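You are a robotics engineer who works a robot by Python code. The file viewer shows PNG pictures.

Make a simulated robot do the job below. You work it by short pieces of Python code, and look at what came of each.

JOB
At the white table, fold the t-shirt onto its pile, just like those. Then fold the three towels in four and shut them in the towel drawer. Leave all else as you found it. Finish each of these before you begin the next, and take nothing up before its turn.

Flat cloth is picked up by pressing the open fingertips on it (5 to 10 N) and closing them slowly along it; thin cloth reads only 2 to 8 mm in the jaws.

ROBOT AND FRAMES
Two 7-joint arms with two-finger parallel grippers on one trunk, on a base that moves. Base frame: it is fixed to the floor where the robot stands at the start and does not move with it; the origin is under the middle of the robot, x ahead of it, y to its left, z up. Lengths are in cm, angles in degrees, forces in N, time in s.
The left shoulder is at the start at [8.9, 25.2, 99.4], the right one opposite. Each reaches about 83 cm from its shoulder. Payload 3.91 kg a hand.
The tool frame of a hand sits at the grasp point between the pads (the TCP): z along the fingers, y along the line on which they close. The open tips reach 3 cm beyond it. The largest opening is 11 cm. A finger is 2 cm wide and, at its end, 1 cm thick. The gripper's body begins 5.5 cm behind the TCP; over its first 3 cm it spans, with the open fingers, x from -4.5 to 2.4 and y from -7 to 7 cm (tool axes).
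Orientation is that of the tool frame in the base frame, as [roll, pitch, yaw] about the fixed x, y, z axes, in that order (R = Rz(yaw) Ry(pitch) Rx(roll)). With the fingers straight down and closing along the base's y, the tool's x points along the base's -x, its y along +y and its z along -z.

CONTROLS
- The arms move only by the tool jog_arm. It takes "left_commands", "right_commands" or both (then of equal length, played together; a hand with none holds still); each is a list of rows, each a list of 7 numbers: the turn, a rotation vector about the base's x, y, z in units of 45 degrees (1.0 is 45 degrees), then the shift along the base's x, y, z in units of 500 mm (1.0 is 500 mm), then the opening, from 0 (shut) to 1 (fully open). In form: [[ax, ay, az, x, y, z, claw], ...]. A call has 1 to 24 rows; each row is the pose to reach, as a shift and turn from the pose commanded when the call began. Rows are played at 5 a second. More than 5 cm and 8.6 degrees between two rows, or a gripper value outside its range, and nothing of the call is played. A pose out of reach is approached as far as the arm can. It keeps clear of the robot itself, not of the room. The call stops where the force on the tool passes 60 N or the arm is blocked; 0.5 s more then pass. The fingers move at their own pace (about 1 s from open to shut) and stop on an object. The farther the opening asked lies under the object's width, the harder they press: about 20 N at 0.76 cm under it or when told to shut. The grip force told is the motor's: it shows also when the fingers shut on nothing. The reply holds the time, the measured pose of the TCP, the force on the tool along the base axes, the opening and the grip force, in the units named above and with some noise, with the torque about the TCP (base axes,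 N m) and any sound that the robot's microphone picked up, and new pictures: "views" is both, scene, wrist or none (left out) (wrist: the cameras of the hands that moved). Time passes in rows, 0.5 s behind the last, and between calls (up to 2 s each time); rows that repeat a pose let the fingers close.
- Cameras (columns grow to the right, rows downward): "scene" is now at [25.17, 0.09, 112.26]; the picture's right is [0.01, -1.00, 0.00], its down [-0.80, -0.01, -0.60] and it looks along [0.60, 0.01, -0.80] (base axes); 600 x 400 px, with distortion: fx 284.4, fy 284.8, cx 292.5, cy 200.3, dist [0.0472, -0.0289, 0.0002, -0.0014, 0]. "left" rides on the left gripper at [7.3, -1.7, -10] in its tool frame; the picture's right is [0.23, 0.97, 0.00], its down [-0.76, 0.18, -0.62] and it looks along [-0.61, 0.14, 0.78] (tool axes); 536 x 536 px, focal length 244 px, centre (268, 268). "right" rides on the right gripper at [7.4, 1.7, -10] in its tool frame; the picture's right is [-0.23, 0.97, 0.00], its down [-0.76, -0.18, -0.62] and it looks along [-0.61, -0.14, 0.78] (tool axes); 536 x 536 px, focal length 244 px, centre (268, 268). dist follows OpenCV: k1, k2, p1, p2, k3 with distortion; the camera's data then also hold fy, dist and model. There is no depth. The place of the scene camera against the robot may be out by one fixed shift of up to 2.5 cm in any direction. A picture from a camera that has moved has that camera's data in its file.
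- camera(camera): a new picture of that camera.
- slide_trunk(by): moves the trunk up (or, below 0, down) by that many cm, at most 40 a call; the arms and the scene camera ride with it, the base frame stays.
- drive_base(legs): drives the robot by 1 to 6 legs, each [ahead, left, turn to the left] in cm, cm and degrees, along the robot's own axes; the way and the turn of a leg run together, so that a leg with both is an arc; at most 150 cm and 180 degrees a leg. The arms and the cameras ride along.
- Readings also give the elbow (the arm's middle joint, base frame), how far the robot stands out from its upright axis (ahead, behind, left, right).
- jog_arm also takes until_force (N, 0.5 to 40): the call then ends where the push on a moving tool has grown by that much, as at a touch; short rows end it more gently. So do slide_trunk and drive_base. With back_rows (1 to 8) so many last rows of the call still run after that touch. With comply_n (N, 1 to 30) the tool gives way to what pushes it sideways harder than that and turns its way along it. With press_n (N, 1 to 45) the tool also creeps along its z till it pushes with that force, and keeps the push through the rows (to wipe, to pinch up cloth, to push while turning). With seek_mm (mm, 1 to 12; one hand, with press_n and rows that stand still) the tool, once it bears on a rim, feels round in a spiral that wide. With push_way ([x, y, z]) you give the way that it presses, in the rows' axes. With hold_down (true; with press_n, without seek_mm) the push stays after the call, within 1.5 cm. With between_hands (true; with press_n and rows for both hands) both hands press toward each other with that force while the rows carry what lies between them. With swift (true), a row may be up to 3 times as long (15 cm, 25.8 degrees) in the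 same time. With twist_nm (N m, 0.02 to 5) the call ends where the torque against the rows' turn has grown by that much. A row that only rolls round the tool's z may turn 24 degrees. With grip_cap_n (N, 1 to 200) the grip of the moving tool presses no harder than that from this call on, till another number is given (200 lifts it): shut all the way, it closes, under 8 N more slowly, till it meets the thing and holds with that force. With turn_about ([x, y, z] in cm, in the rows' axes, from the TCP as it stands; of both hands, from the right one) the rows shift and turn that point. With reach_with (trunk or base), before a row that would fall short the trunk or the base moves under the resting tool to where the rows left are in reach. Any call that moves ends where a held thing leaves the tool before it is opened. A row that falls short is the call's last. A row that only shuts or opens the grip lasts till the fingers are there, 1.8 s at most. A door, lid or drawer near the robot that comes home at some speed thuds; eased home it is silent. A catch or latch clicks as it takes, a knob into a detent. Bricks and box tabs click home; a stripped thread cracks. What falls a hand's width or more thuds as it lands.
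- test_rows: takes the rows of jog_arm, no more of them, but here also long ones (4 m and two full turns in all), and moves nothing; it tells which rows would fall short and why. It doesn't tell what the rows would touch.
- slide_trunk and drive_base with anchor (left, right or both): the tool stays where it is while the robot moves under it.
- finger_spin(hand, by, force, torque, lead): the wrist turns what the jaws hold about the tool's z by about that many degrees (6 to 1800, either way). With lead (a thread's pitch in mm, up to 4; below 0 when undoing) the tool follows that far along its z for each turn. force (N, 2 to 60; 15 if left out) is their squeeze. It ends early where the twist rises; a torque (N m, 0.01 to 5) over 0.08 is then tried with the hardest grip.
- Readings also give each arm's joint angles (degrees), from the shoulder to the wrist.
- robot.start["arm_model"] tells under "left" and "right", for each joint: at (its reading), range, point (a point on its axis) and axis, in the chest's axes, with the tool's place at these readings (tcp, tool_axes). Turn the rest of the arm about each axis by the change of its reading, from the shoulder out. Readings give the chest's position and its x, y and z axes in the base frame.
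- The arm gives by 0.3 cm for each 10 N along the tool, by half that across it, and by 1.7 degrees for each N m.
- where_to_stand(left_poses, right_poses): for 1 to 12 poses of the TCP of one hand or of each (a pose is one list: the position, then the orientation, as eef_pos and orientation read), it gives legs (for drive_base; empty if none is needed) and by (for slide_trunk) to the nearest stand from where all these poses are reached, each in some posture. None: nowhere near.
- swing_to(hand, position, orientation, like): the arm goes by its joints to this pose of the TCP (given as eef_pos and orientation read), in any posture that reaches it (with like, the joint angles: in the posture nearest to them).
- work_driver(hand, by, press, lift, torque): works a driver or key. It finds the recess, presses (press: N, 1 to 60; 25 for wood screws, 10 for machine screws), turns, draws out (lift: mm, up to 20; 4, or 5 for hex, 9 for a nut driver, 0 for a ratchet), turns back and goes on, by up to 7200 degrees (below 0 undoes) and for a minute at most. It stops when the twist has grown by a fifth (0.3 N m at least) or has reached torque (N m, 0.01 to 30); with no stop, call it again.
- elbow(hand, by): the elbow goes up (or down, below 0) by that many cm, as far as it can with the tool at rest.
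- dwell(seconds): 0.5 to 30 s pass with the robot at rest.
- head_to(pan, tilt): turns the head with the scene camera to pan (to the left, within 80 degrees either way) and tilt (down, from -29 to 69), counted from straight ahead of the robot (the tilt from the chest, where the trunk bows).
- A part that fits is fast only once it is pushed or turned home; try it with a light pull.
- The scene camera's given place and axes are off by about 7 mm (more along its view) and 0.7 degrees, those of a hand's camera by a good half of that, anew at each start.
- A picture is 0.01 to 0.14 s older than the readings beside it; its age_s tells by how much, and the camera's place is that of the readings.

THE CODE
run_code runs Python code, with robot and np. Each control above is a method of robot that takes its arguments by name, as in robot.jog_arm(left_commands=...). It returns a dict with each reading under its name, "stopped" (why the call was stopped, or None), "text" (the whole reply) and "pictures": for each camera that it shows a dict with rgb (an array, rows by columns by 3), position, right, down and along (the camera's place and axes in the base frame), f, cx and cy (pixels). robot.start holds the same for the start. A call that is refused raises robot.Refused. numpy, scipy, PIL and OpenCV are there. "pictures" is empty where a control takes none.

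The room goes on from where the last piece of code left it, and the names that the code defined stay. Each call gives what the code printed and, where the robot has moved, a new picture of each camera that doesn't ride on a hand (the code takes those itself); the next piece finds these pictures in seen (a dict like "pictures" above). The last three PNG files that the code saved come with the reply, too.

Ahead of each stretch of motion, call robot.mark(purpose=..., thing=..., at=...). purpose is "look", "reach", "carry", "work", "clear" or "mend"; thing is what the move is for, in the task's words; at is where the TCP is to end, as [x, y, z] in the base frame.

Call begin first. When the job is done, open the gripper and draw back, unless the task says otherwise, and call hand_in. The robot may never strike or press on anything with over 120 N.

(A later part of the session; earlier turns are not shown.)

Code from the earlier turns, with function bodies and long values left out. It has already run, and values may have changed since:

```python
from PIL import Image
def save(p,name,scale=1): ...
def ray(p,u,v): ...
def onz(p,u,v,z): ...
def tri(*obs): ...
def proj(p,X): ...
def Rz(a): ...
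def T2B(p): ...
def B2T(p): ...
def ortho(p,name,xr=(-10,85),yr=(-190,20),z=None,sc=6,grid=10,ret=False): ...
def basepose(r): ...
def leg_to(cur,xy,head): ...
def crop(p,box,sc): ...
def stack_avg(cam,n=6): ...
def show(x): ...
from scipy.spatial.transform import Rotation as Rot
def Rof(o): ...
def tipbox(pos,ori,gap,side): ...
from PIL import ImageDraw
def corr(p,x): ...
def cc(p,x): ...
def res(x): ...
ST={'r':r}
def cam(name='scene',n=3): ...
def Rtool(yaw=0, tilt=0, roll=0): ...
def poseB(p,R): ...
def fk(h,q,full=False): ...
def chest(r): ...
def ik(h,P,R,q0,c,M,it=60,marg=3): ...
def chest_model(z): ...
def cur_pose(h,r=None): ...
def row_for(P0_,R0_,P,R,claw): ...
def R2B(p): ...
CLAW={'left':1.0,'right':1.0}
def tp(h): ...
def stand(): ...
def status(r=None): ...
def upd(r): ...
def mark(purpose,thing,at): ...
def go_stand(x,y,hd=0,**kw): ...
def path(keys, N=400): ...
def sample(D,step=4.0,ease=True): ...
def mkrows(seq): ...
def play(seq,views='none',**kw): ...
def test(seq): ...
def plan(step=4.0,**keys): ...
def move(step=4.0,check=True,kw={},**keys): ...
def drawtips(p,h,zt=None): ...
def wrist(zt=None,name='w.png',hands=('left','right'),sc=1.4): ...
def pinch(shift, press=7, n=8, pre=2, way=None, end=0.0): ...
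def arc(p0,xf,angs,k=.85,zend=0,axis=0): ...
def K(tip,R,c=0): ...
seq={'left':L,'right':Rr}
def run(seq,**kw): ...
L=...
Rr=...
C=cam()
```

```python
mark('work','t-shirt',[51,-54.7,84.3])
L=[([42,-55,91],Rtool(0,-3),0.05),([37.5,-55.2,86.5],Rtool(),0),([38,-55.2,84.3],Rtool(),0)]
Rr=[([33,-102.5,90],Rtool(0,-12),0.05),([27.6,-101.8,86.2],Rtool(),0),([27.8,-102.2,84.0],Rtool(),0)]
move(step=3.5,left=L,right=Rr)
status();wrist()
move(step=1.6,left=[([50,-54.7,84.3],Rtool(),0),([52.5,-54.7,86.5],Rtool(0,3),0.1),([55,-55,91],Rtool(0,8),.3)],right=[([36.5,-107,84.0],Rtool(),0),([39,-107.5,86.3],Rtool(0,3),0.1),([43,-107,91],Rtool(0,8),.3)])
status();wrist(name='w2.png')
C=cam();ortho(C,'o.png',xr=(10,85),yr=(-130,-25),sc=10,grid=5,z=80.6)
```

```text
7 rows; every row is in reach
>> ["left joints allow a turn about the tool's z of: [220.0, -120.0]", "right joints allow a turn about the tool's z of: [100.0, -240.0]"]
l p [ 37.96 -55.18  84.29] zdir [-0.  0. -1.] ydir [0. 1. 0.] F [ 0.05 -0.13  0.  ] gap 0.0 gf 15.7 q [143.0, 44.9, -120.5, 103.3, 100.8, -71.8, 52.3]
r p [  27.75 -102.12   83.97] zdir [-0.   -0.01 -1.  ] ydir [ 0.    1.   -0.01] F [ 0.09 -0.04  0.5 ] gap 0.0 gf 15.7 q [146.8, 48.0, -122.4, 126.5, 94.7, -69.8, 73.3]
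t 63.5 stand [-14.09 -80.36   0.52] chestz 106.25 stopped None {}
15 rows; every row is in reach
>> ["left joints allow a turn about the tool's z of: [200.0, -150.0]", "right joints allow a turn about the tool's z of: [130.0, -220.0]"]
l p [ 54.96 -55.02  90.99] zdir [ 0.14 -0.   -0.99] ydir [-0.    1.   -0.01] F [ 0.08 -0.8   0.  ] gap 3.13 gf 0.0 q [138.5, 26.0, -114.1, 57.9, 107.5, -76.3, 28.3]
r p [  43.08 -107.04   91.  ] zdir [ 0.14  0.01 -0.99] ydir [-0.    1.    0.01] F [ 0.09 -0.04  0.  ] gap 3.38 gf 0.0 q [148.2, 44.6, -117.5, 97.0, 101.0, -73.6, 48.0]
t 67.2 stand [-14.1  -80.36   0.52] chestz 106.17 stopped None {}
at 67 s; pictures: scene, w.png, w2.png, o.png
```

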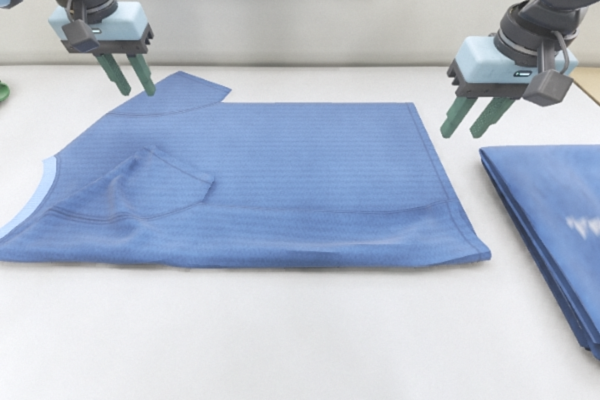

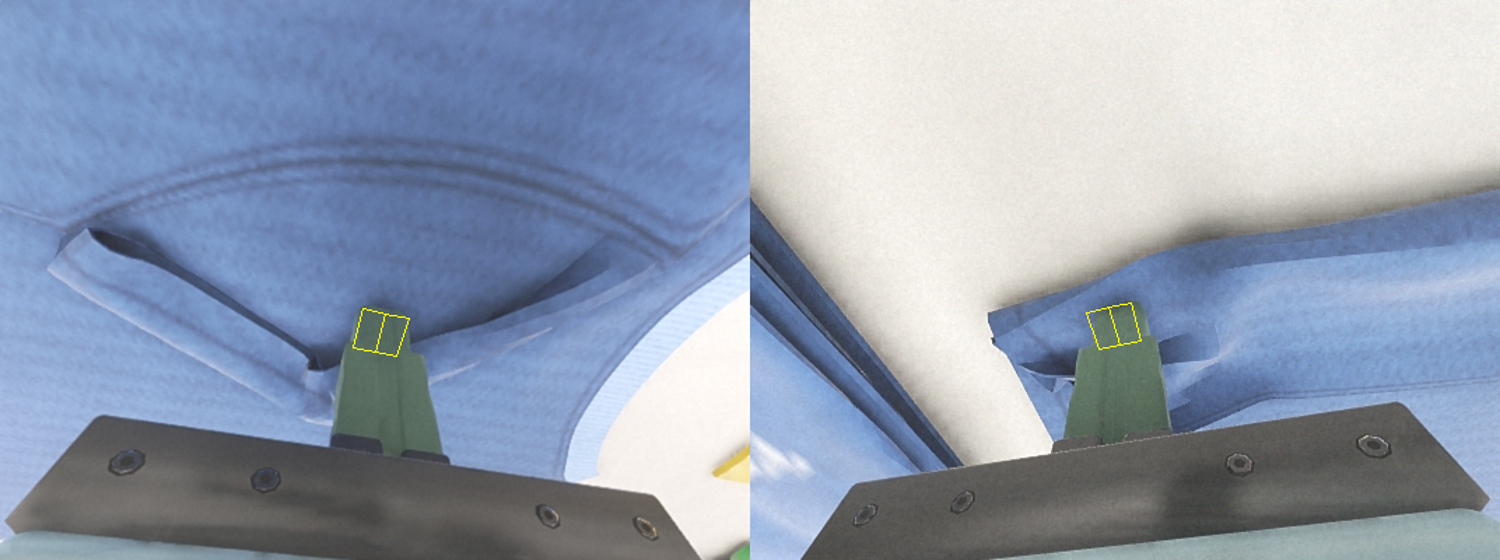

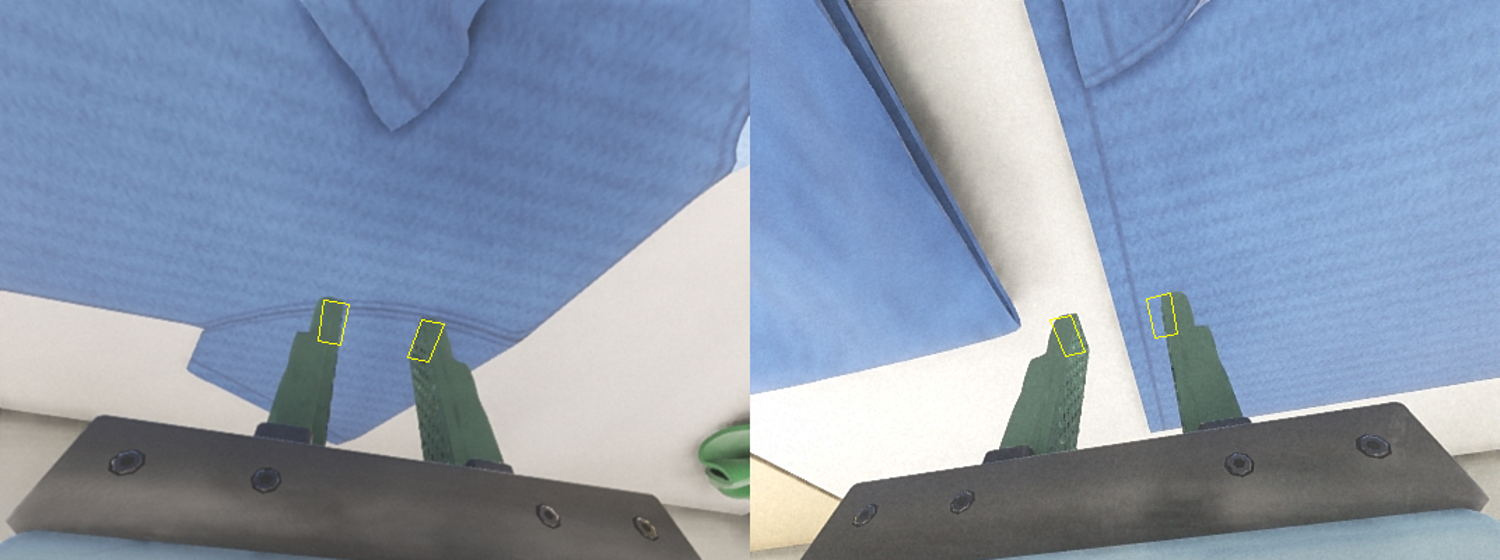

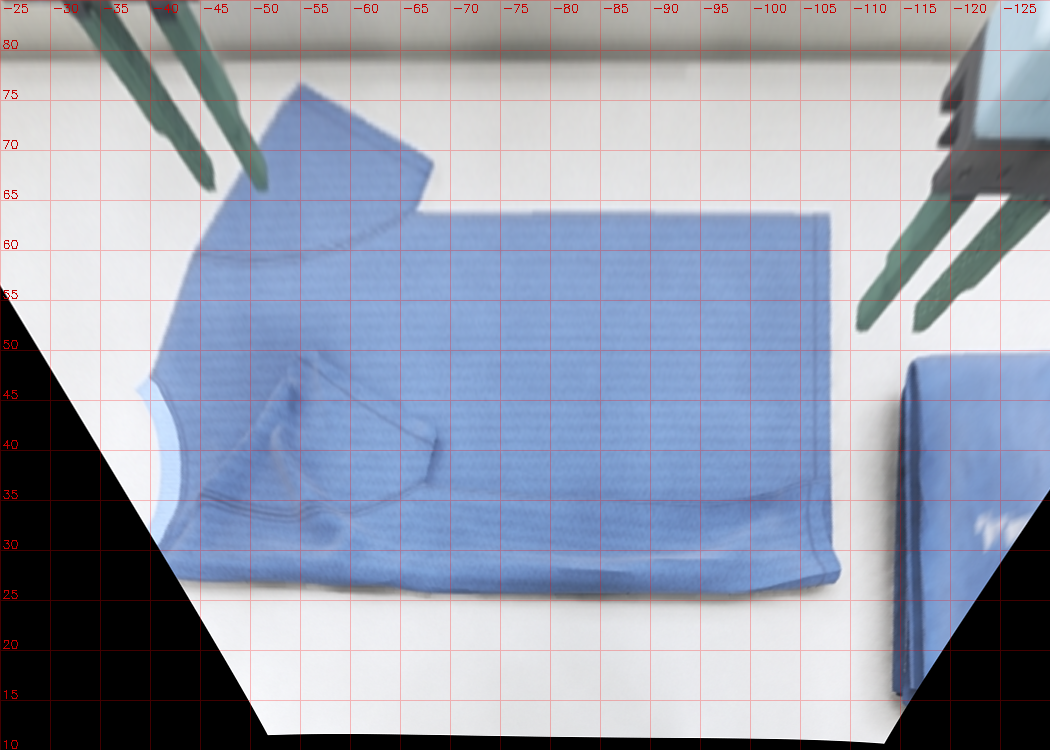

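```python
def chest_at(st,r=None):
    r=r or ST['r'];c,M=chest(r);b=basepose(r);Rb=Rz(np.radians(b[2]))
    cl=Rb.T@(c-np.r_[b[:2],0]);Ml=Rb.T@M
    Rn=Rz(np.radians(st[2]));return np.r_[st[:2],0]+Rn@cl,Rn@Ml
def reach(st,h,keys,q0=None,marg=2):
    c,M=chest_at(np.array(st,float));q=q0 if q0 is not None else ST['r'][h+'_joint angles'];out=[]
    for k in keys:
        q,e=ik(h,k[0],k[1],q,c,M,marg=marg);out.append((np.round(q),round(float(e),1)))
    return out
for st in([-14,-80.4,0],[-12.5,-78,-12],[-13,-76,-18]):
    for tilt in(25,35,45,55):
        o=[]
        for h,y in(('left',-56.5),('right',-104.5)):
            for x in np.arange(55,80,.5):
                if reach(st,h,[K([x,y,80.7],Rtool(0,tilt))])[0][1]>.1:break
            o.append(x-.5)
        print(st,tilt,o)
```

```text
[-14, -80.4, 0] 25 [np.float64(67.5), np.float64(67.0)]
[-14, -80.4, 0] 35 [np.float64(70.5), np.float64(70.0)]
[-14, -80.4, 0] 45 [np.float64(73.0), np.float64(73.0)]
[-14, -80.4, 0] 55 [np.float64(75.0), np.float64(75.0)]
[-12.5, -78, -12] 25 [np.float64(74.0), np.float64(63.0)]
[-12.5, -78, -12] 35 [np.float64(77.0), np.float64(66.0)]
[-12.5, -78, -12] 45 [np.float64(79.0), np.float64(69.0)]
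[-12.5, -78, -12] 55 [np.float64(79.0), np.float64(71.0)]
[-13, -76, -18] 25 [np.float64(75.5), np.float64(59.5)]
[-13, -76, -18] 35 [np.float64(78.5), np.float64(63.0)]
[-13, -76, -18] 45 [np.float64(79.0), np.float64(65.5)]
[-13, -76, -18] 55 [np.float64(79.0), np.float64(67.5)]
at 67 s; pictures: none, as the robot has not moved
```

```python
mark('reach','t-shirt',[69.5,-55.3,85])
move(left=[K([66,-55.3,86.5],Rtool(0,33),.38),K([71.5,-55.3,82.6],Rtool(0,44),.38)],right=[K([57,-105,86],Rtool(0,18),.38),K([62.6,-104.6,82],Rtool(0,22),.38)])
status()
def drawtips(p,h,zt=None):
    im=Image.fromarray(p['rgb']).copy();d=ImageDraw.Draw(im)
    pos,R=cur_pose(h);g=ST['r'][h+'_finger_gap']
    for side in(1,-1):
        B=np.array([pos+R@np.array([a,side*(g/2+b),3.0]) for a,b in((-1,0),(1,0),(1,1),(-1,1))])
        if zt: 
            B[:,2]+=zt-B[:,2].min();d.polygon([tuple(x) for x in proj(p,B)],outline='red')
    return np.array(im)
wrist(80.3)
```

```text
7 rows; every row is in reach
>> ["left joints allow a turn about the tool's z of: [200.0, -140.0]", "right joints allow a turn about the tool's z of: [140.0, -200.0]"]
l p [ 69.42 -55.34  84.75] zdir [ 0.69  0.   -0.72] ydir [0. 1. 0.] F [-1.13 -0.81  0.7 ] gap 4.14 gf 0.1 q [123.4, 14.6, -114.5, 33.5, 91.7, -36.1, 27.5]
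r p [  61.45 -104.52   84.78] zdir [ 0.37  0.   -0.93] ydir [-0.  1. -0.] F [ 0.19 -0.31  0.2 ] gap 4.1 gf 0.0 q [129.8, 20.9, -114.1, 49.6, 98.4, -58.6, 29.5]
t 69.0 stand [-14.1  -80.36   0.52] chestz 106.2 stopped None {}
at 69 s; pictures: scene, w.png
```

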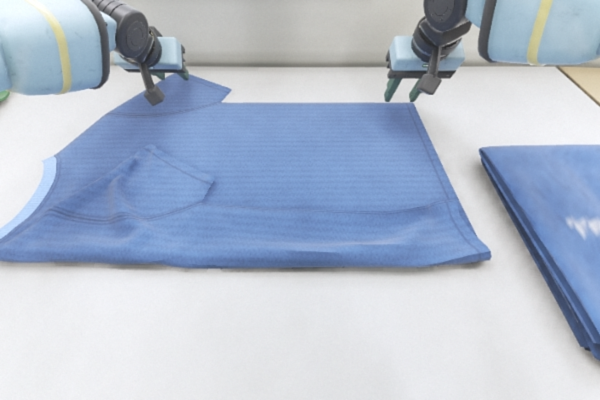

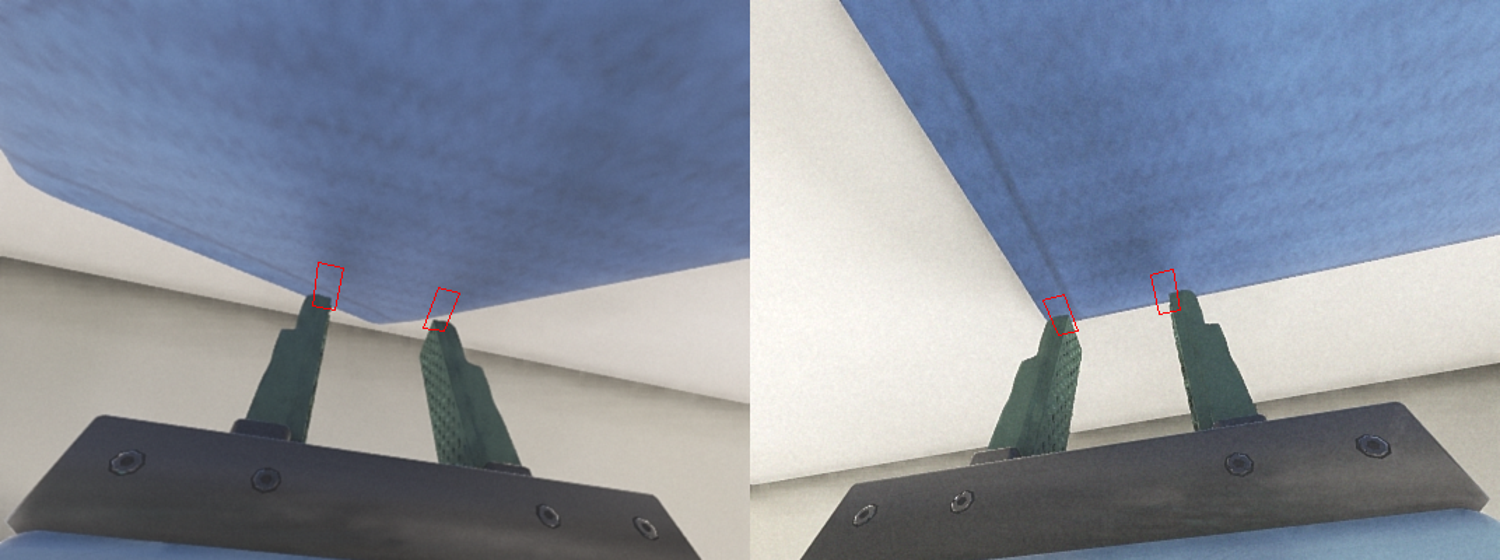

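```python
mark('work','t-shirt',[69.5,-56.3,83])
play({'left':[K([71.6,-55.3,81.5],Rtool(0,44),.38)],'right':[K([62.7,-104.6,81.1],Rtool(0,22),.38)]})
r=pinch({'left':[0,-1.2,0],'right':[0,1.6,0]},pre=4,way=[0,0,-1],n=7)
status();wrist()
```

```text
>> ["left joints allow a turn about the tool's z of: [200.0, -140.0]", "right joints allow a turn about the tool's z of: [140.0, -200.0]"]
>> ["left joints allow a turn about the tool's z of: [200.0, -140.0]", "right joints allow a turn about the tool's z of: [140.0, -200.0]"]
l p [ 69.56 -56.37  83.3 ] zdir [ 0.7   0.   -0.71] ydir [-0.  1.  0.] F [-0.36  0.16  6.3 ] gap 0.36 gf 20.0 q [121.3, 12.5, -114.0, 30.9, 90.1, -34.7, 28.6]
r p [  61.52 -103.15   82.94] zdir [ 0.38 -0.   -0.92] ydir [ 0.  1. -0.] F [-0.66 -1.46  7.1 ] gap 0.58 gf 2.9 q [127.5, 18.9, -113.7, 48.3, 96.5, -57.2, 31.3]
t 72.5 stand [-14.1  -80.36   0.52] chestz 106.21 stopped None {}
at 73 s; pictures: scene, w.png
```

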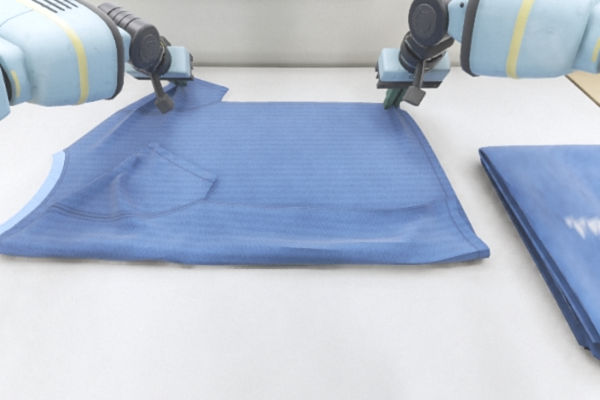

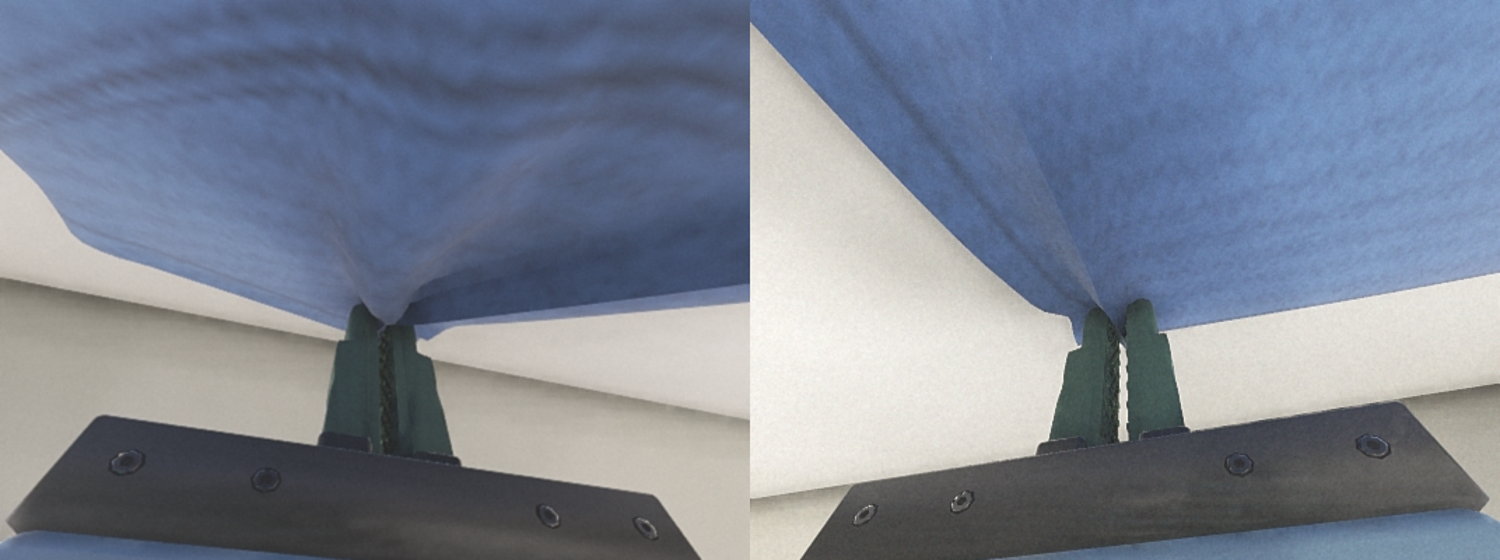

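```python
mark('work','t-shirt',[41,-56,86])
L=[K([70,-56.3,86.5],Rtool(0,40)),K([64,-56.1,92.5],Rtool(0,38)),K([55,-55.9,94.2],Rtool(0,40)),K([48,-55.8,91],Rtool(0,44)),K([44.5,-55.8,87],Rtool(0,46)),K([43.3,-55.8,84.3],Rtool(0,47))]
Rr=[K([61.8,-103.1,83.2],Rtool(0,23)),K([59,-103.1,85.8],Rtool(0,28)),K([55.5,-103.1,86.5],Rtool(0,36)),K([53,-103.1,85.5],Rtool(0,43)),K([51.8,-103.1,84],Rtool(0,47)),K([51.3,-103.1,83],Rtool(0,49))]
move(step=3,left=L,right=Rr)
status();wrist()
C=cam();ortho(C,'o.png',xr=(10,85),yr=(-130,-25),sc=10,grid=5,z=80.8)
```

```text
15 rows; every row is in reach
>> ["left joints allow a turn about the tool's z of: [280.0, -90.0]", "right joints allow a turn about the tool's z of: [180.0, -280.0]"]
l p [ 41.01 -55.86  85.81] zdir [ 0.72 -0.   -0.69] ydir [ 0.  1. -0.] F [-0.85 -1.15  0.1 ] gap 0.32 gf 19.2 q [140.5, 53.9, -123.3, 126.5, 36.2, -61.0, 92.8]
r p [  49.02 -103.05   84.44] zdir [ 0.75  0.01 -0.66] ydir [-0.    1.    0.01] F [ 0.14 -0.17  1.1 ] gap 0.58 gf 2.6 q [137.6, 42.8, -123.8, 109.5, 36.5, -53.3, 94.2]
t 76.0 stand [-14.09 -80.36   0.52] chestz 106.26 stopped None {}
at 76 s; pictures: scene, w.png, o.png
```

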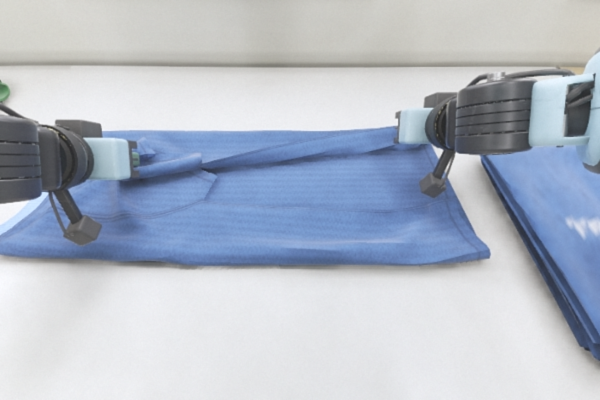

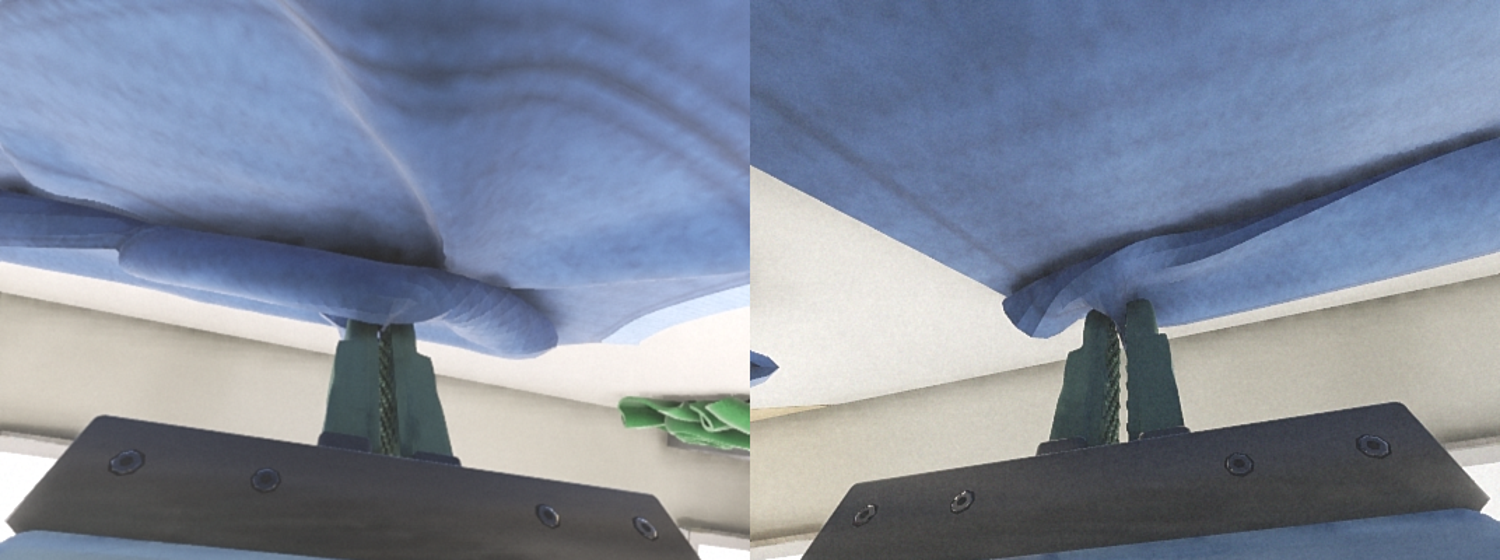

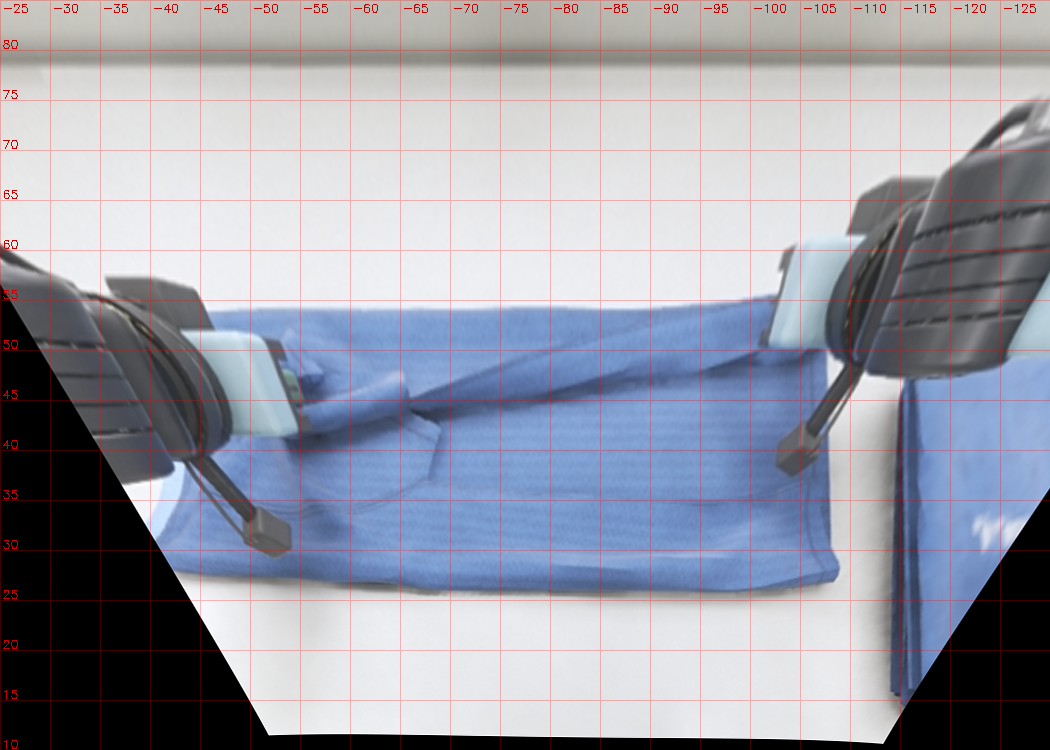

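```python
def wpt(h,u,v,z,sc=1.4):
    if h=='right': u-=750
    return B2T(onz(ST[h],u/sc,v/sc,z))
print(wpt('right',1005,292,80.5))
mark('work','t-shirt',[39,-56,86])
L=[K([42.8,-55.8,84.1],Rtool(0,47)),K([42.3,-55.8,84],Rtool(0,47)),K([42.2,-55.8,84],Rtool(0,47),.15),K([41.6,-55.5,84],Rtool(0,45),.3),K([40.5,-55.3,84.3],Rtool(0,41),.38),K([39.5,-55.3,85.8],Rtool(0,34),.38),K([40,-55.3,88.8],Rtool(0,27),.3),K([42,-55.3,90.5],Rtool(0,20),.2),K([45,-55.3,90.5],Rtool(0,13),.1),K([48,-55.3,90],Rtool(0,6),.05)]
Rr=[K([50,-103.3,83],Rtool(0,49)),K([48.6,-103.6,83],Rtool(0,49)),K([48.4,-103.8,83],Rtool(0,49),.15),K([47.6,-104.2,83],Rtool(0,47),.3),K([46.3,-104.4,83.3],Rtool(0,43),.38),K([45.3,-104.4,85],Rtool(0,36),.38),K([46,-104.4,88],Rtool(0,29),.3),K([48,-104.4,89.5],Rtool(0,22),.2),K([50.5,-104,89.5],Rtool(0,15),.1),K([53,-103.5,89],Rtool(0,8),.05)]
run({'left':L,'right':Rr})
status();wrist()
C=cam();ortho(C,'o.png',xr=(10,85),yr=(-130,-25),sc=10,grid=5,z=80.8)
```

```text
[  49.49 -107.07   80.5 ]
10 rows; every row is in reach
>> ["left joints allow a turn about the tool's z of: [210.0, -140.0]", "right joints allow a turn about the tool's z of: [140.0, -210.0]"]
l p [ 47.7  -55.32  92.97] zdir [ 0.11 -0.   -0.99] ydir [ 0.  1. -0.] F [ 0.05 -0.13  0.  ] gap 0.47 gf 0.1 q [144.3, 36.6, -112.6, 81.2, 104.5, -78.9, 40.5]
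r p [  52.59 -103.38   92.05] zdir [ 0.14 -0.   -0.99] ydir [ 0.  1. -0.] F [-0.05  0.13  0.2 ] gap 0.47 gf 0.1 q [140.7, 27.9, -112.5, 67.6, 105.0, -77.3, 36.4]
t 78.9 stand [-14.09 -80.36   0.52] chestz 106.14 stopped None {}
at 79 s; pictures: scene, w.png, o.png
```

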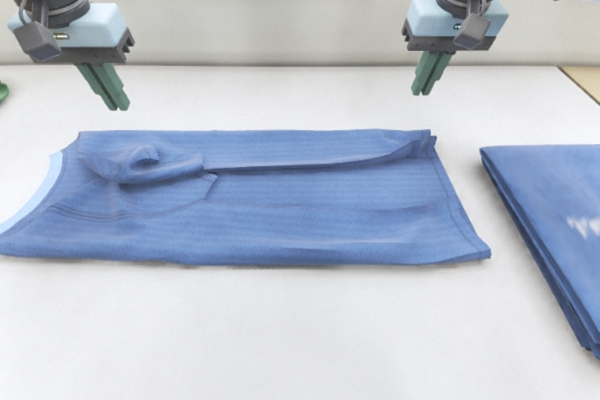

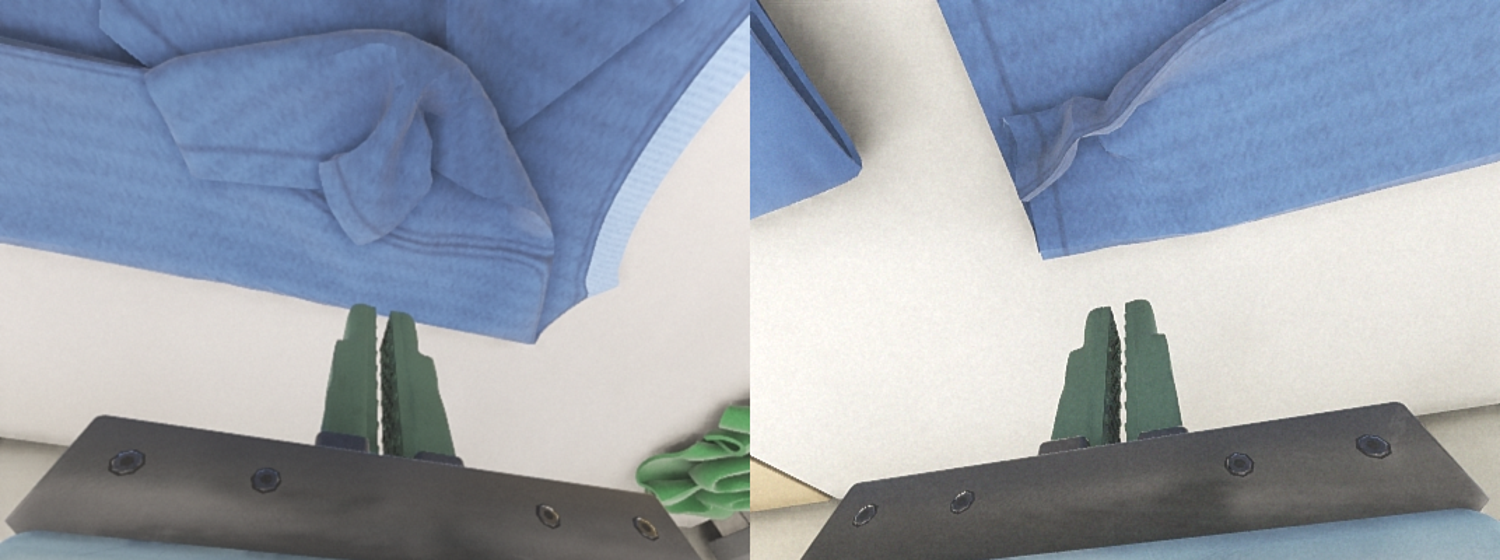

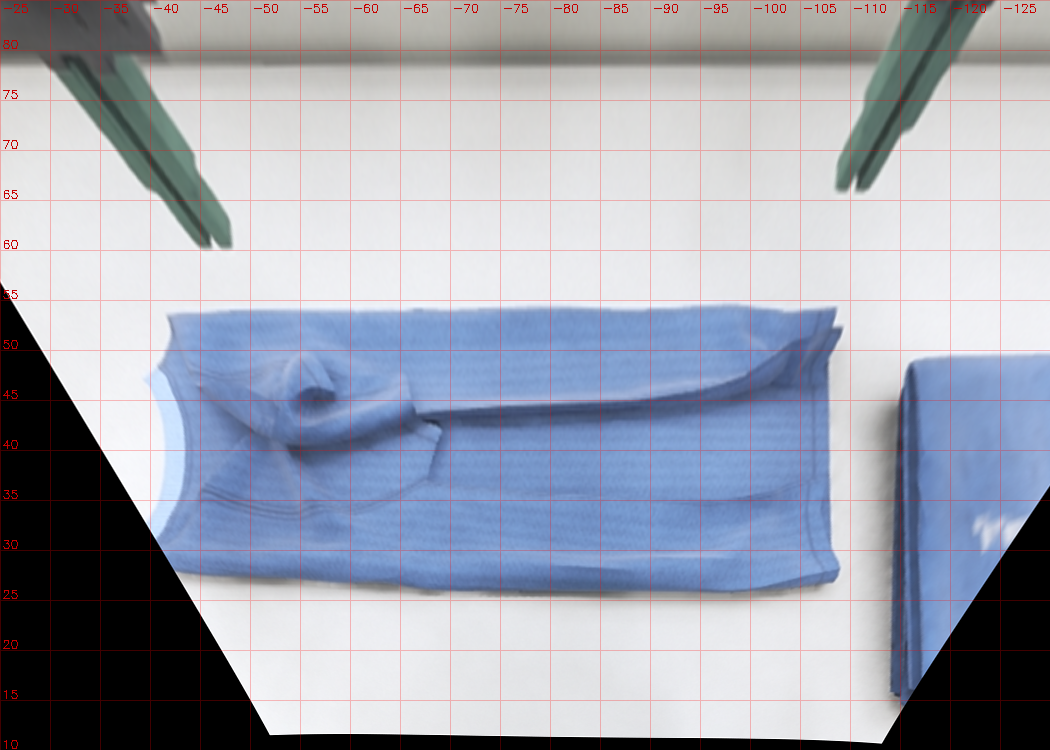

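```python
mark('work','t-shirt',[31,-55.5,85])
L=[([51,-55.8,89],Rtool(0,2),0),([51.8,-56,86],Rtool(),0),([51,-56,84.6],Rtool(),0)]
Rr=[([53.5,-104,88],Rtool(0,2),0),([53.8,-104.3,85.5],Rtool(),0),([53,-104.6,84.1],Rtool(),0)]
sa=plan(3.0,left=L,right=Rr)
def line(a,b,n,R,c): return [(np.array(a,float)+(np.array(b,float)-a)*(i+1)/n,R,c) for i in range(n)]
sa['left']+=line([51,-56,84.6],[42,-56,84.9],5,Rtool(),0)+line([42,-56,84.9],[31,-55.5,85.0],6,Rtool(),0)+[(np.array([29.5,-55.5,86.5]),Rtool(),0),(np.array([28.5,-55.5,89.5]),Rtool(),0.1),(np.array([28,-54,93]),Rtool(),0.2)]
sa['right']+=line([53,-104.6,84.1],[42.5,-105.8,84.1],11,Rtool(),0)+[(np.array([41,-105.8,85.6]),Rtool(),0),(np.array([40.5,-105.8,88.5]),Rtool(),0.1),(np.array([40.5,-105.8,92]),Rtool(),0.2)]
run(sa)
status();wrist()
C=cam();ortho(C,'o.png',xr=(10,85),yr=(-130,-25),sc=10,grid=5,z=80.8)
```

```text
19 rows; every row is in reach
>> ["left joints allow a turn about the tool's z of: [230.0, -110.0]", "right joints allow a turn about the tool's z of: [130.0, -220.0]"]
l p [ 28.12 -54.04  93.01] zdir [-0.  0. -1.] ydir [0. 1. 0.] F [ 0.19 -0.31 -0.2 ] gap 2.2 gf 0.0 q [152.2, 59.0, -111.0, 124.4, 104.7, -85.6, 61.7]
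r p [  40.58 -105.89   91.93] zdir [ 0.  0. -1.] ydir [-0.  1.  0.] F [ 0.13  0.05 -0.1 ] gap 2.23 gf 0.0 q [147.7, 43.5, -114.8, 96.7, 106.9, -81.0, 48.1]
t 83.3 stand [-14.09 -80.36   0.52] chestz 106.14 stopped None {}
at 83 s; pictures: scene, w.png, o.png
```

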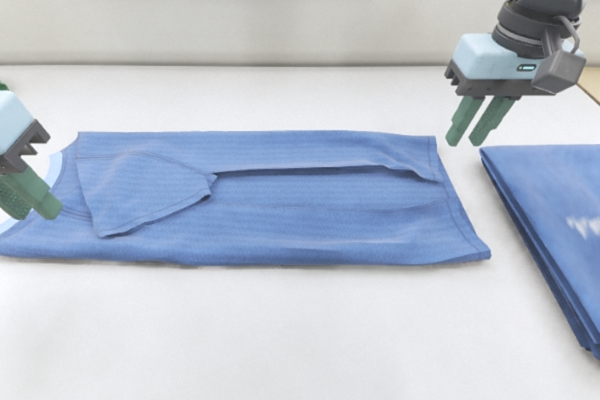

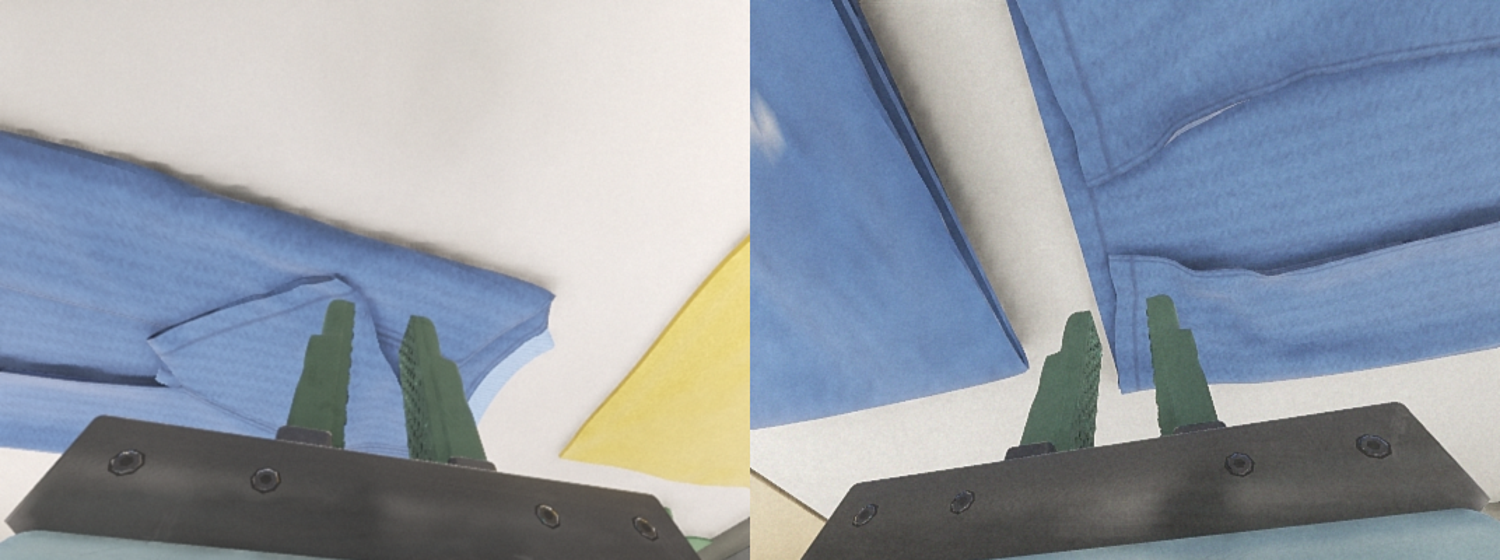

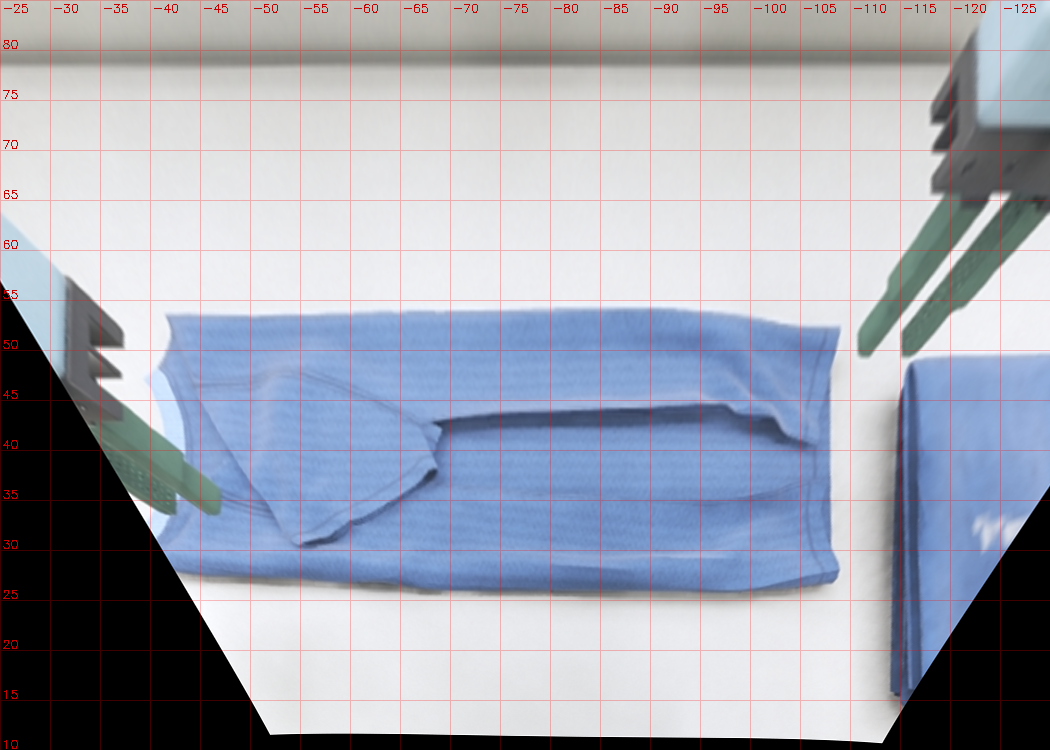

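```python
def emul(st,seq):
    cs=stand();Ra=Rz(np.radians(cs[2]-st[2]))
    return {h:[(np.r_[cs[:2],0]+Ra@(np.array(p,float)-np.r_[st[:2],0]),Ra@R,c) for p,R,c in ks] for h,ks in seq.items()}
def test_at(st,seq):
    t=robot.test_rows(**mkrows(emul(np.array(st,float),seq)))['text'];print(st,t[:330])
def Rt(yaw=0,tilt=0,roll=0,wy=0):
    # roll: about the table's x axis (before yaw); roll>0 points the fingers toward +y
    return Rz(np.radians(yaw))@Rot.from_euler('x',roll,degrees=True).as_matrix()@Rtool(0,tilt)
print(Rt(0,0,30)[:,2])
for st in([-18,-70,35],[-17,-66,28],[-16,-62,20]):
  for tl in(15,25):
    test_at(st,{'left':[K([29.7,-44.4,92],Rt(0,0)),K([29.7,-44.4,80.5],Rt(0,0)),K([29.7,-58,100],Rt(0,0,10))],'right':[K([51.3,-44.4,92],Rt(0,tl)),K([51.3,-44.4,80.5],Rt(0,tl)),K([51.3,-58,100],Rt(0,tl,10))]})
for st in([-18,-108,35],[-17,-104,28],[-16,-100,20]):
  for tl in(15,25):
    test_at(st,{'left':[K([29.7,-90,100],Rt(0,0,10)),K([29.7,-102,83],Rt(0,0,35)),K([29.7,-110,82],Rt(0,0,0))],'right':[K([51.3,-90,100],Rt(0,tl,10)),K([51.3,-102,83],Rt(0,tl,35)),K([51.3,-110,82],Rt(0,tl,0))]})
```

```text
[ 0.    0.5  -0.87]
[-18, -70, 35] left hand would fall short: row 3 (row 3: the arm would meet the robot's body; short by 9.6 cm and 4.0 degrees; no clear posture reaches the last pose from here; it does with the base 0.0 cm ahead and -10.0 to the left; it does with the tool turned by [-5.0, -29.0, -5.0] degrees about the base axes; with reach_with the robot loo
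[-18, -70, 35] left hand would fall short: row 3 (row 3: the arm would meet the robot's body; short by 9.6 cm and 4.0 degrees; no clear posture reaches the last pose from here; it does with the base 0.0 cm ahead and -10.0 to the left; it does with the tool turned by [-5.0, -29.0, -5.0] degrees about the base axes; with reach_with the robot loo
[-17, -66, 28] left hand would fall short: row 3 (row 3: the arm would meet the robot's body; short by 6.0 cm and 3.0 degrees; no clear posture reaches the last pose from here; it does with the base -7.1 cm ahead and -7.1 to the left; it does with the tool turned by [-11.0, -10.0, -2.0] degrees about the base axes; with reach_with the robot lo
[-17, -66, 28] left hand would fall short: row 3 (row 3: the arm would meet the robot's body; short by 6.0 cm and 3.0 degrees; no clear posture reaches the last pose from here; it does with the base -7.1 cm ahead and -7.1 to the left; it does with the tool turned by [-11.0, -10.0, -2.0] degrees about the base axes; with reach_with the robot lo
[-16, -62, 20] left hand would fall short: row 3 (row 3: the arm would meet the robot's body; short by 2.1 cm and 1.0 degrees; the last pose is in reach with the trunk moved by 5.0 cm; with reach_with the robot looks for a place from which the rows are in reach)
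[-16, -62, 20] left hand would fall short: row 3 (row 3: the arm would meet the robot's body; short by 2.1 cm and 1.0 degrees; the last pose is in reach with the trunk moved by 5.0 cm; with reach_with the robot looks for a place from which the rows are in reach)
[-18, -108, 35] left hand would fall short: row 1, 2, 3 (row 1: the arm would meet the robot's body; short by 2.7 cm and 2.0 degrees; no clear posture reaches the last pose from here; it does with the base -14.1 cm ahead and -14.1 to the left; with reach_with the robot looks for a place from which the rows are in reach)
[-18, -108, 35] left hand would fall short: row 1, 2, 3 (row 1: the arm would meet the robot's body; short by 2.7 cm and 2.0 degrees; no clear posture reaches the last pose from here; it does with the base -14.1 cm ahead and -14.1 to the left; with reach_with the robot looks for a place from which the rows are in reach)
[-17, -104, 28] left hand would fall short: row 2, 3 (row 2: the arm would meet the robot's body; short by 21.4 cm and 24.0 degrees; no clear posture reaches the last pose from here; it does with the base 0.0 cm ahead and -10.0 to the left; it does with the tool turned by [-22.0, -20.0, 0.0] degrees about the base axes; with reach_with the robo
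[-17, -104, 28] left hand would fall short: row 2, 3 (row 2: the arm would meet the robot's body; short by 21.4 cm and 24.0 degrees; no clear posture reaches the last pose from here; it does with the base 0.0 cm ahead and -10.0 to the left; it does with the tool turned by [-22.0, -20.0, 0.0] degrees about the base axes; with reach_with the robo
[-16, -100, 20] left hand would fall short: row 2, 3 (row 2: the arm would meet the robot's body; short by 17.4 cm and 20.0 degrees; no clear posture reaches the last pose from here; it does with the base 0.0 cm ahead and -10.0 to the left; it does with the tool turned by [-30.0, -3.0, 0.0] degrees about the base axes; with reach_with the robot
[-16, -100, 20] left hand would fall short: row 2, 3 (row 2: the arm would meet the robot's body; short by 17.4 cm and 20.0 degrees; no clear posture reaches the last pose from here; it does with the base 0.0 cm ahead and -10.0 to the left; it does with the tool turned by [-30.0, -3.0, 0.0] degrees about the base axes; with reach_with the robot
at 83 s; pictures: scene
```

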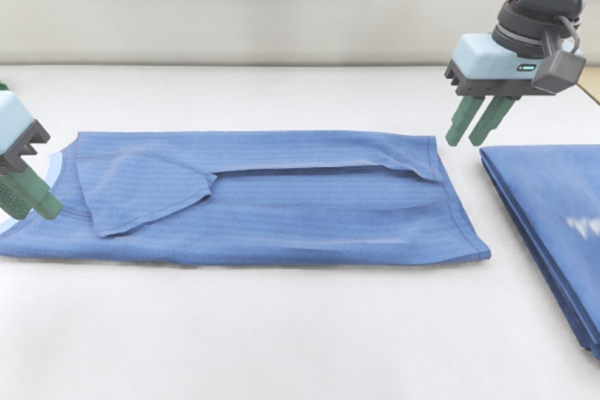

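```python
for st in([-15,-63,15],[-15,-63,10],[-16,-65,20]):
  for tl,tn in((20,0),(25,10)):
    test_at(st,{'left':[K([29.7,-44.4,92],Rt(0,tn)),K([29.7,-44.4,80.5],Rt(0,tn)),K([29.7,-54,94],Rt(0,tn,0))],'right':[K([51.3,-44.4,92],Rt(0,tl)),K([51.3,-44.4,80.5],Rt(0,tl)),K([51.3,-54,94],Rt(0,tl,0))]})
for st in([-15,-106,15],[-15,-106,10],[-16,-108,20]):
  for tl,tn in((20,0),(25,10)):
    test_at(st,{'left':[K([29.7,-96,94],Rt(0,tn,0)),K([29.7,-102,83],Rt(0,tn,0)),K([29.7,-102,83],Rt(0,tn,15)),K([29.7,-102,83],Rt(0,tn,30)),K([29.7,-110,82],Rt(0,tn,0))],'right':[K([51.3,-96,94],Rt(0,tl,0)),K([51.3,-102,83],Rt(0,tl,0)),K([51.3,-102,83],Rt(0,tl,15)),K([51.3,-102,83],Rt(0,tl,30)),K([51.3,-110,82],Rt(0,tl,0))]})
```

```text
[-15, -63, 15] every row is in reach
[-15, -63, 15] every row is in reach
[-15, -63, 10] right hand would fall short: row 1, 2 (row 1: the arm would meet the robot's body; short by 3.3 cm and 2.0 degrees; another posture of the arm reaches the last pose; with reach_with the robot looks for a place from which the rows are in reach)
[-15, -63, 10] right hand would fall short: row 1 (row 1: the arm would meet the robot's body; short by 0.7 cm and 1.0 degrees; another posture of the arm reaches the last pose; with reach_with the robot looks for a place from which the rows are in reach)
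[-16, -65, 20] every row is in reach
[-16, -65, 20] every row is in reach
[-15, -106, 15] left hand would fall short: row 4 (row 4: the arm would meet the robot's body; short by 0.2 cm and 4.0 degrees; another posture of the arm reaches the last pose; with reach_with the robot looks for a place from which the rows are in reach)
[-15, -106, 15] every row is in reach
[-15, -106, 10] every row is in reach
[-15, -106, 10] every row is in reach
[-16, -108, 20] left hand would fall short: row 4, 5 (row 4: the arm would meet the robot's body; short by 0.6 cm and 12.0 degrees; another posture of the arm reaches the last pose; with reach_with the robot looks for a place from which the rows are in reach)
[-16, -108, 20] left hand would fall short: row 4, 5 (row 4: the arm would meet the robot's body; short by 0.2 cm and 4.0 degrees; another posture of the arm reaches the last pose; with reach_with the robot looks for a place from which the rows are in reach)
at 83 s; pictures: scene
```

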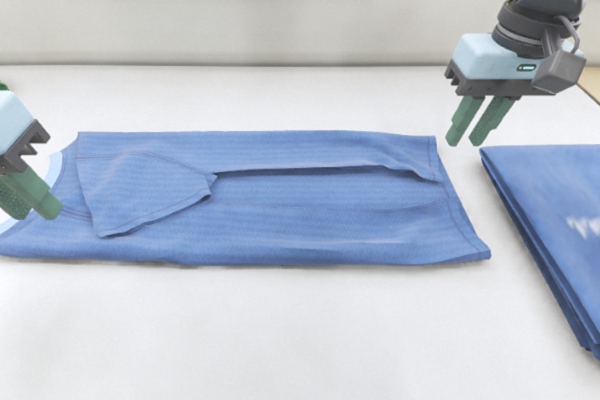

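```python
mark('reach','t-shirt',[29.7,-44.4,86])
go_stand(-16,-63,16)
C=cam();ortho(C,'o.png',xr=(15,65),yr=(-80,-25),sc=14,grid=5,z=80.6)
print(stand())
def segd(a,b,c,d):
    t=np.linspace(0,1,15)[:,None];A=a+(b-a)*t;B=c+(d-c)*t
    return np.linalg.norm(A[:,None]-B[None],axis=2).min()
def armgap(st,seq):
    c,M=chest_at(np.array(st,float));out=[];S={}
    for h in('left','right'):
        S[h]=[]
        for q,e in reach(st,h,seq[h]):
            P,R,pts,ax=fk(h,q,True);S[h].append([c+M@v for v in(pts[3],pts[5],P)])
    for a,b in zip(S['left'],S['right']): out.append(round(min(segd(a[i],a[i+1],b[j],b[j+1]) for i in(0,1) for j in(0,1)),1))
    return out
print(armgap(stand(),{'left':[K([29.7,-44.4,83],Rt(0,10))],'right':[K([51.3,-44.4,83],Rt(0,25))]}))
```

```text
[-15.77 -63.26  15.22]
[np.float64(14.0)]
at 86 s; pictures: scene, o.png
```

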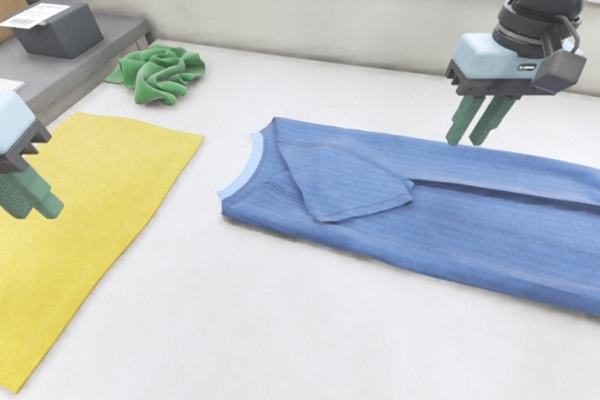

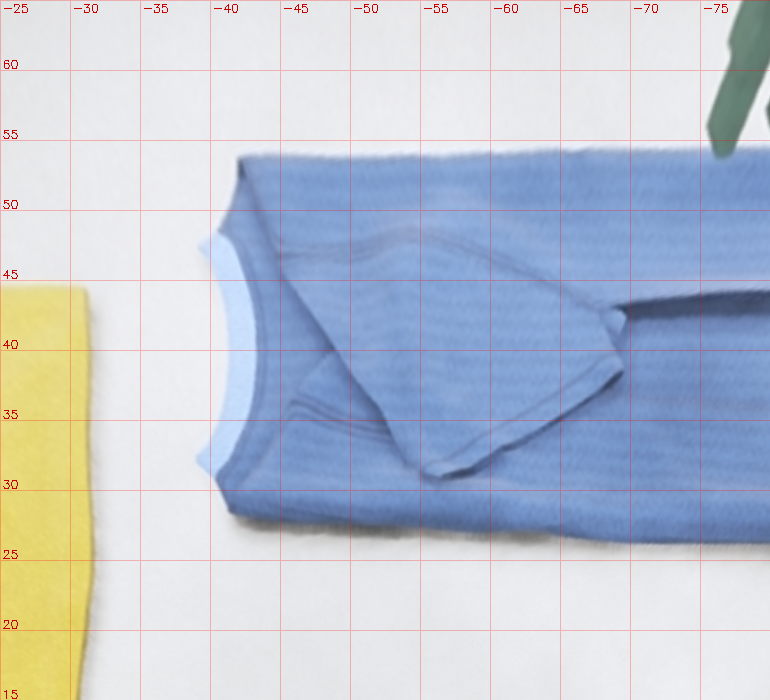

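```python
move(left=[K([27,-42,87],Rt(5,8),.38),K([30.4,-44.9,83.2],Rt(0,10),.38)],right=[K([50.5,-51,88],Rt(2,22),.38),K([51.7,-45.4,83.2],Rt(0,25),.38)])
status();wrist(80.7)
```

```text
9 rows; every row is in reach
>> ["left joints allow a turn about the tool's z of: [240.0, -100.0]", "right joints allow a turn about the tool's z of: [90.0, -240.0]"]
l p [ 29.79 -44.81  86.11] zdir [ 0.17  0.   -0.98] ydir [-0.  1.  0.] F [-0.31 -0.19  0.4 ] gap 4.0 gf 0.0 q [139.5, 22.8, -109.2, 108.6, 91.0, -69.8, 69.4]
r p [ 50.44 -45.33  85.92] zdir [ 0.42 -0.   -0.91] ydir [-0.  1. -0.] F [-0.07 -0.41  0.3 ] gap 4.03 gf 0.1 q [133.7, -4.2, -116.4, 53.8, 90.5, -67.4, 75.5]
t 88.3 stand [-15.78 -63.21  15.22] chestz 106.01 stopped None {}
at 88 s; pictures: scene, w.png
```

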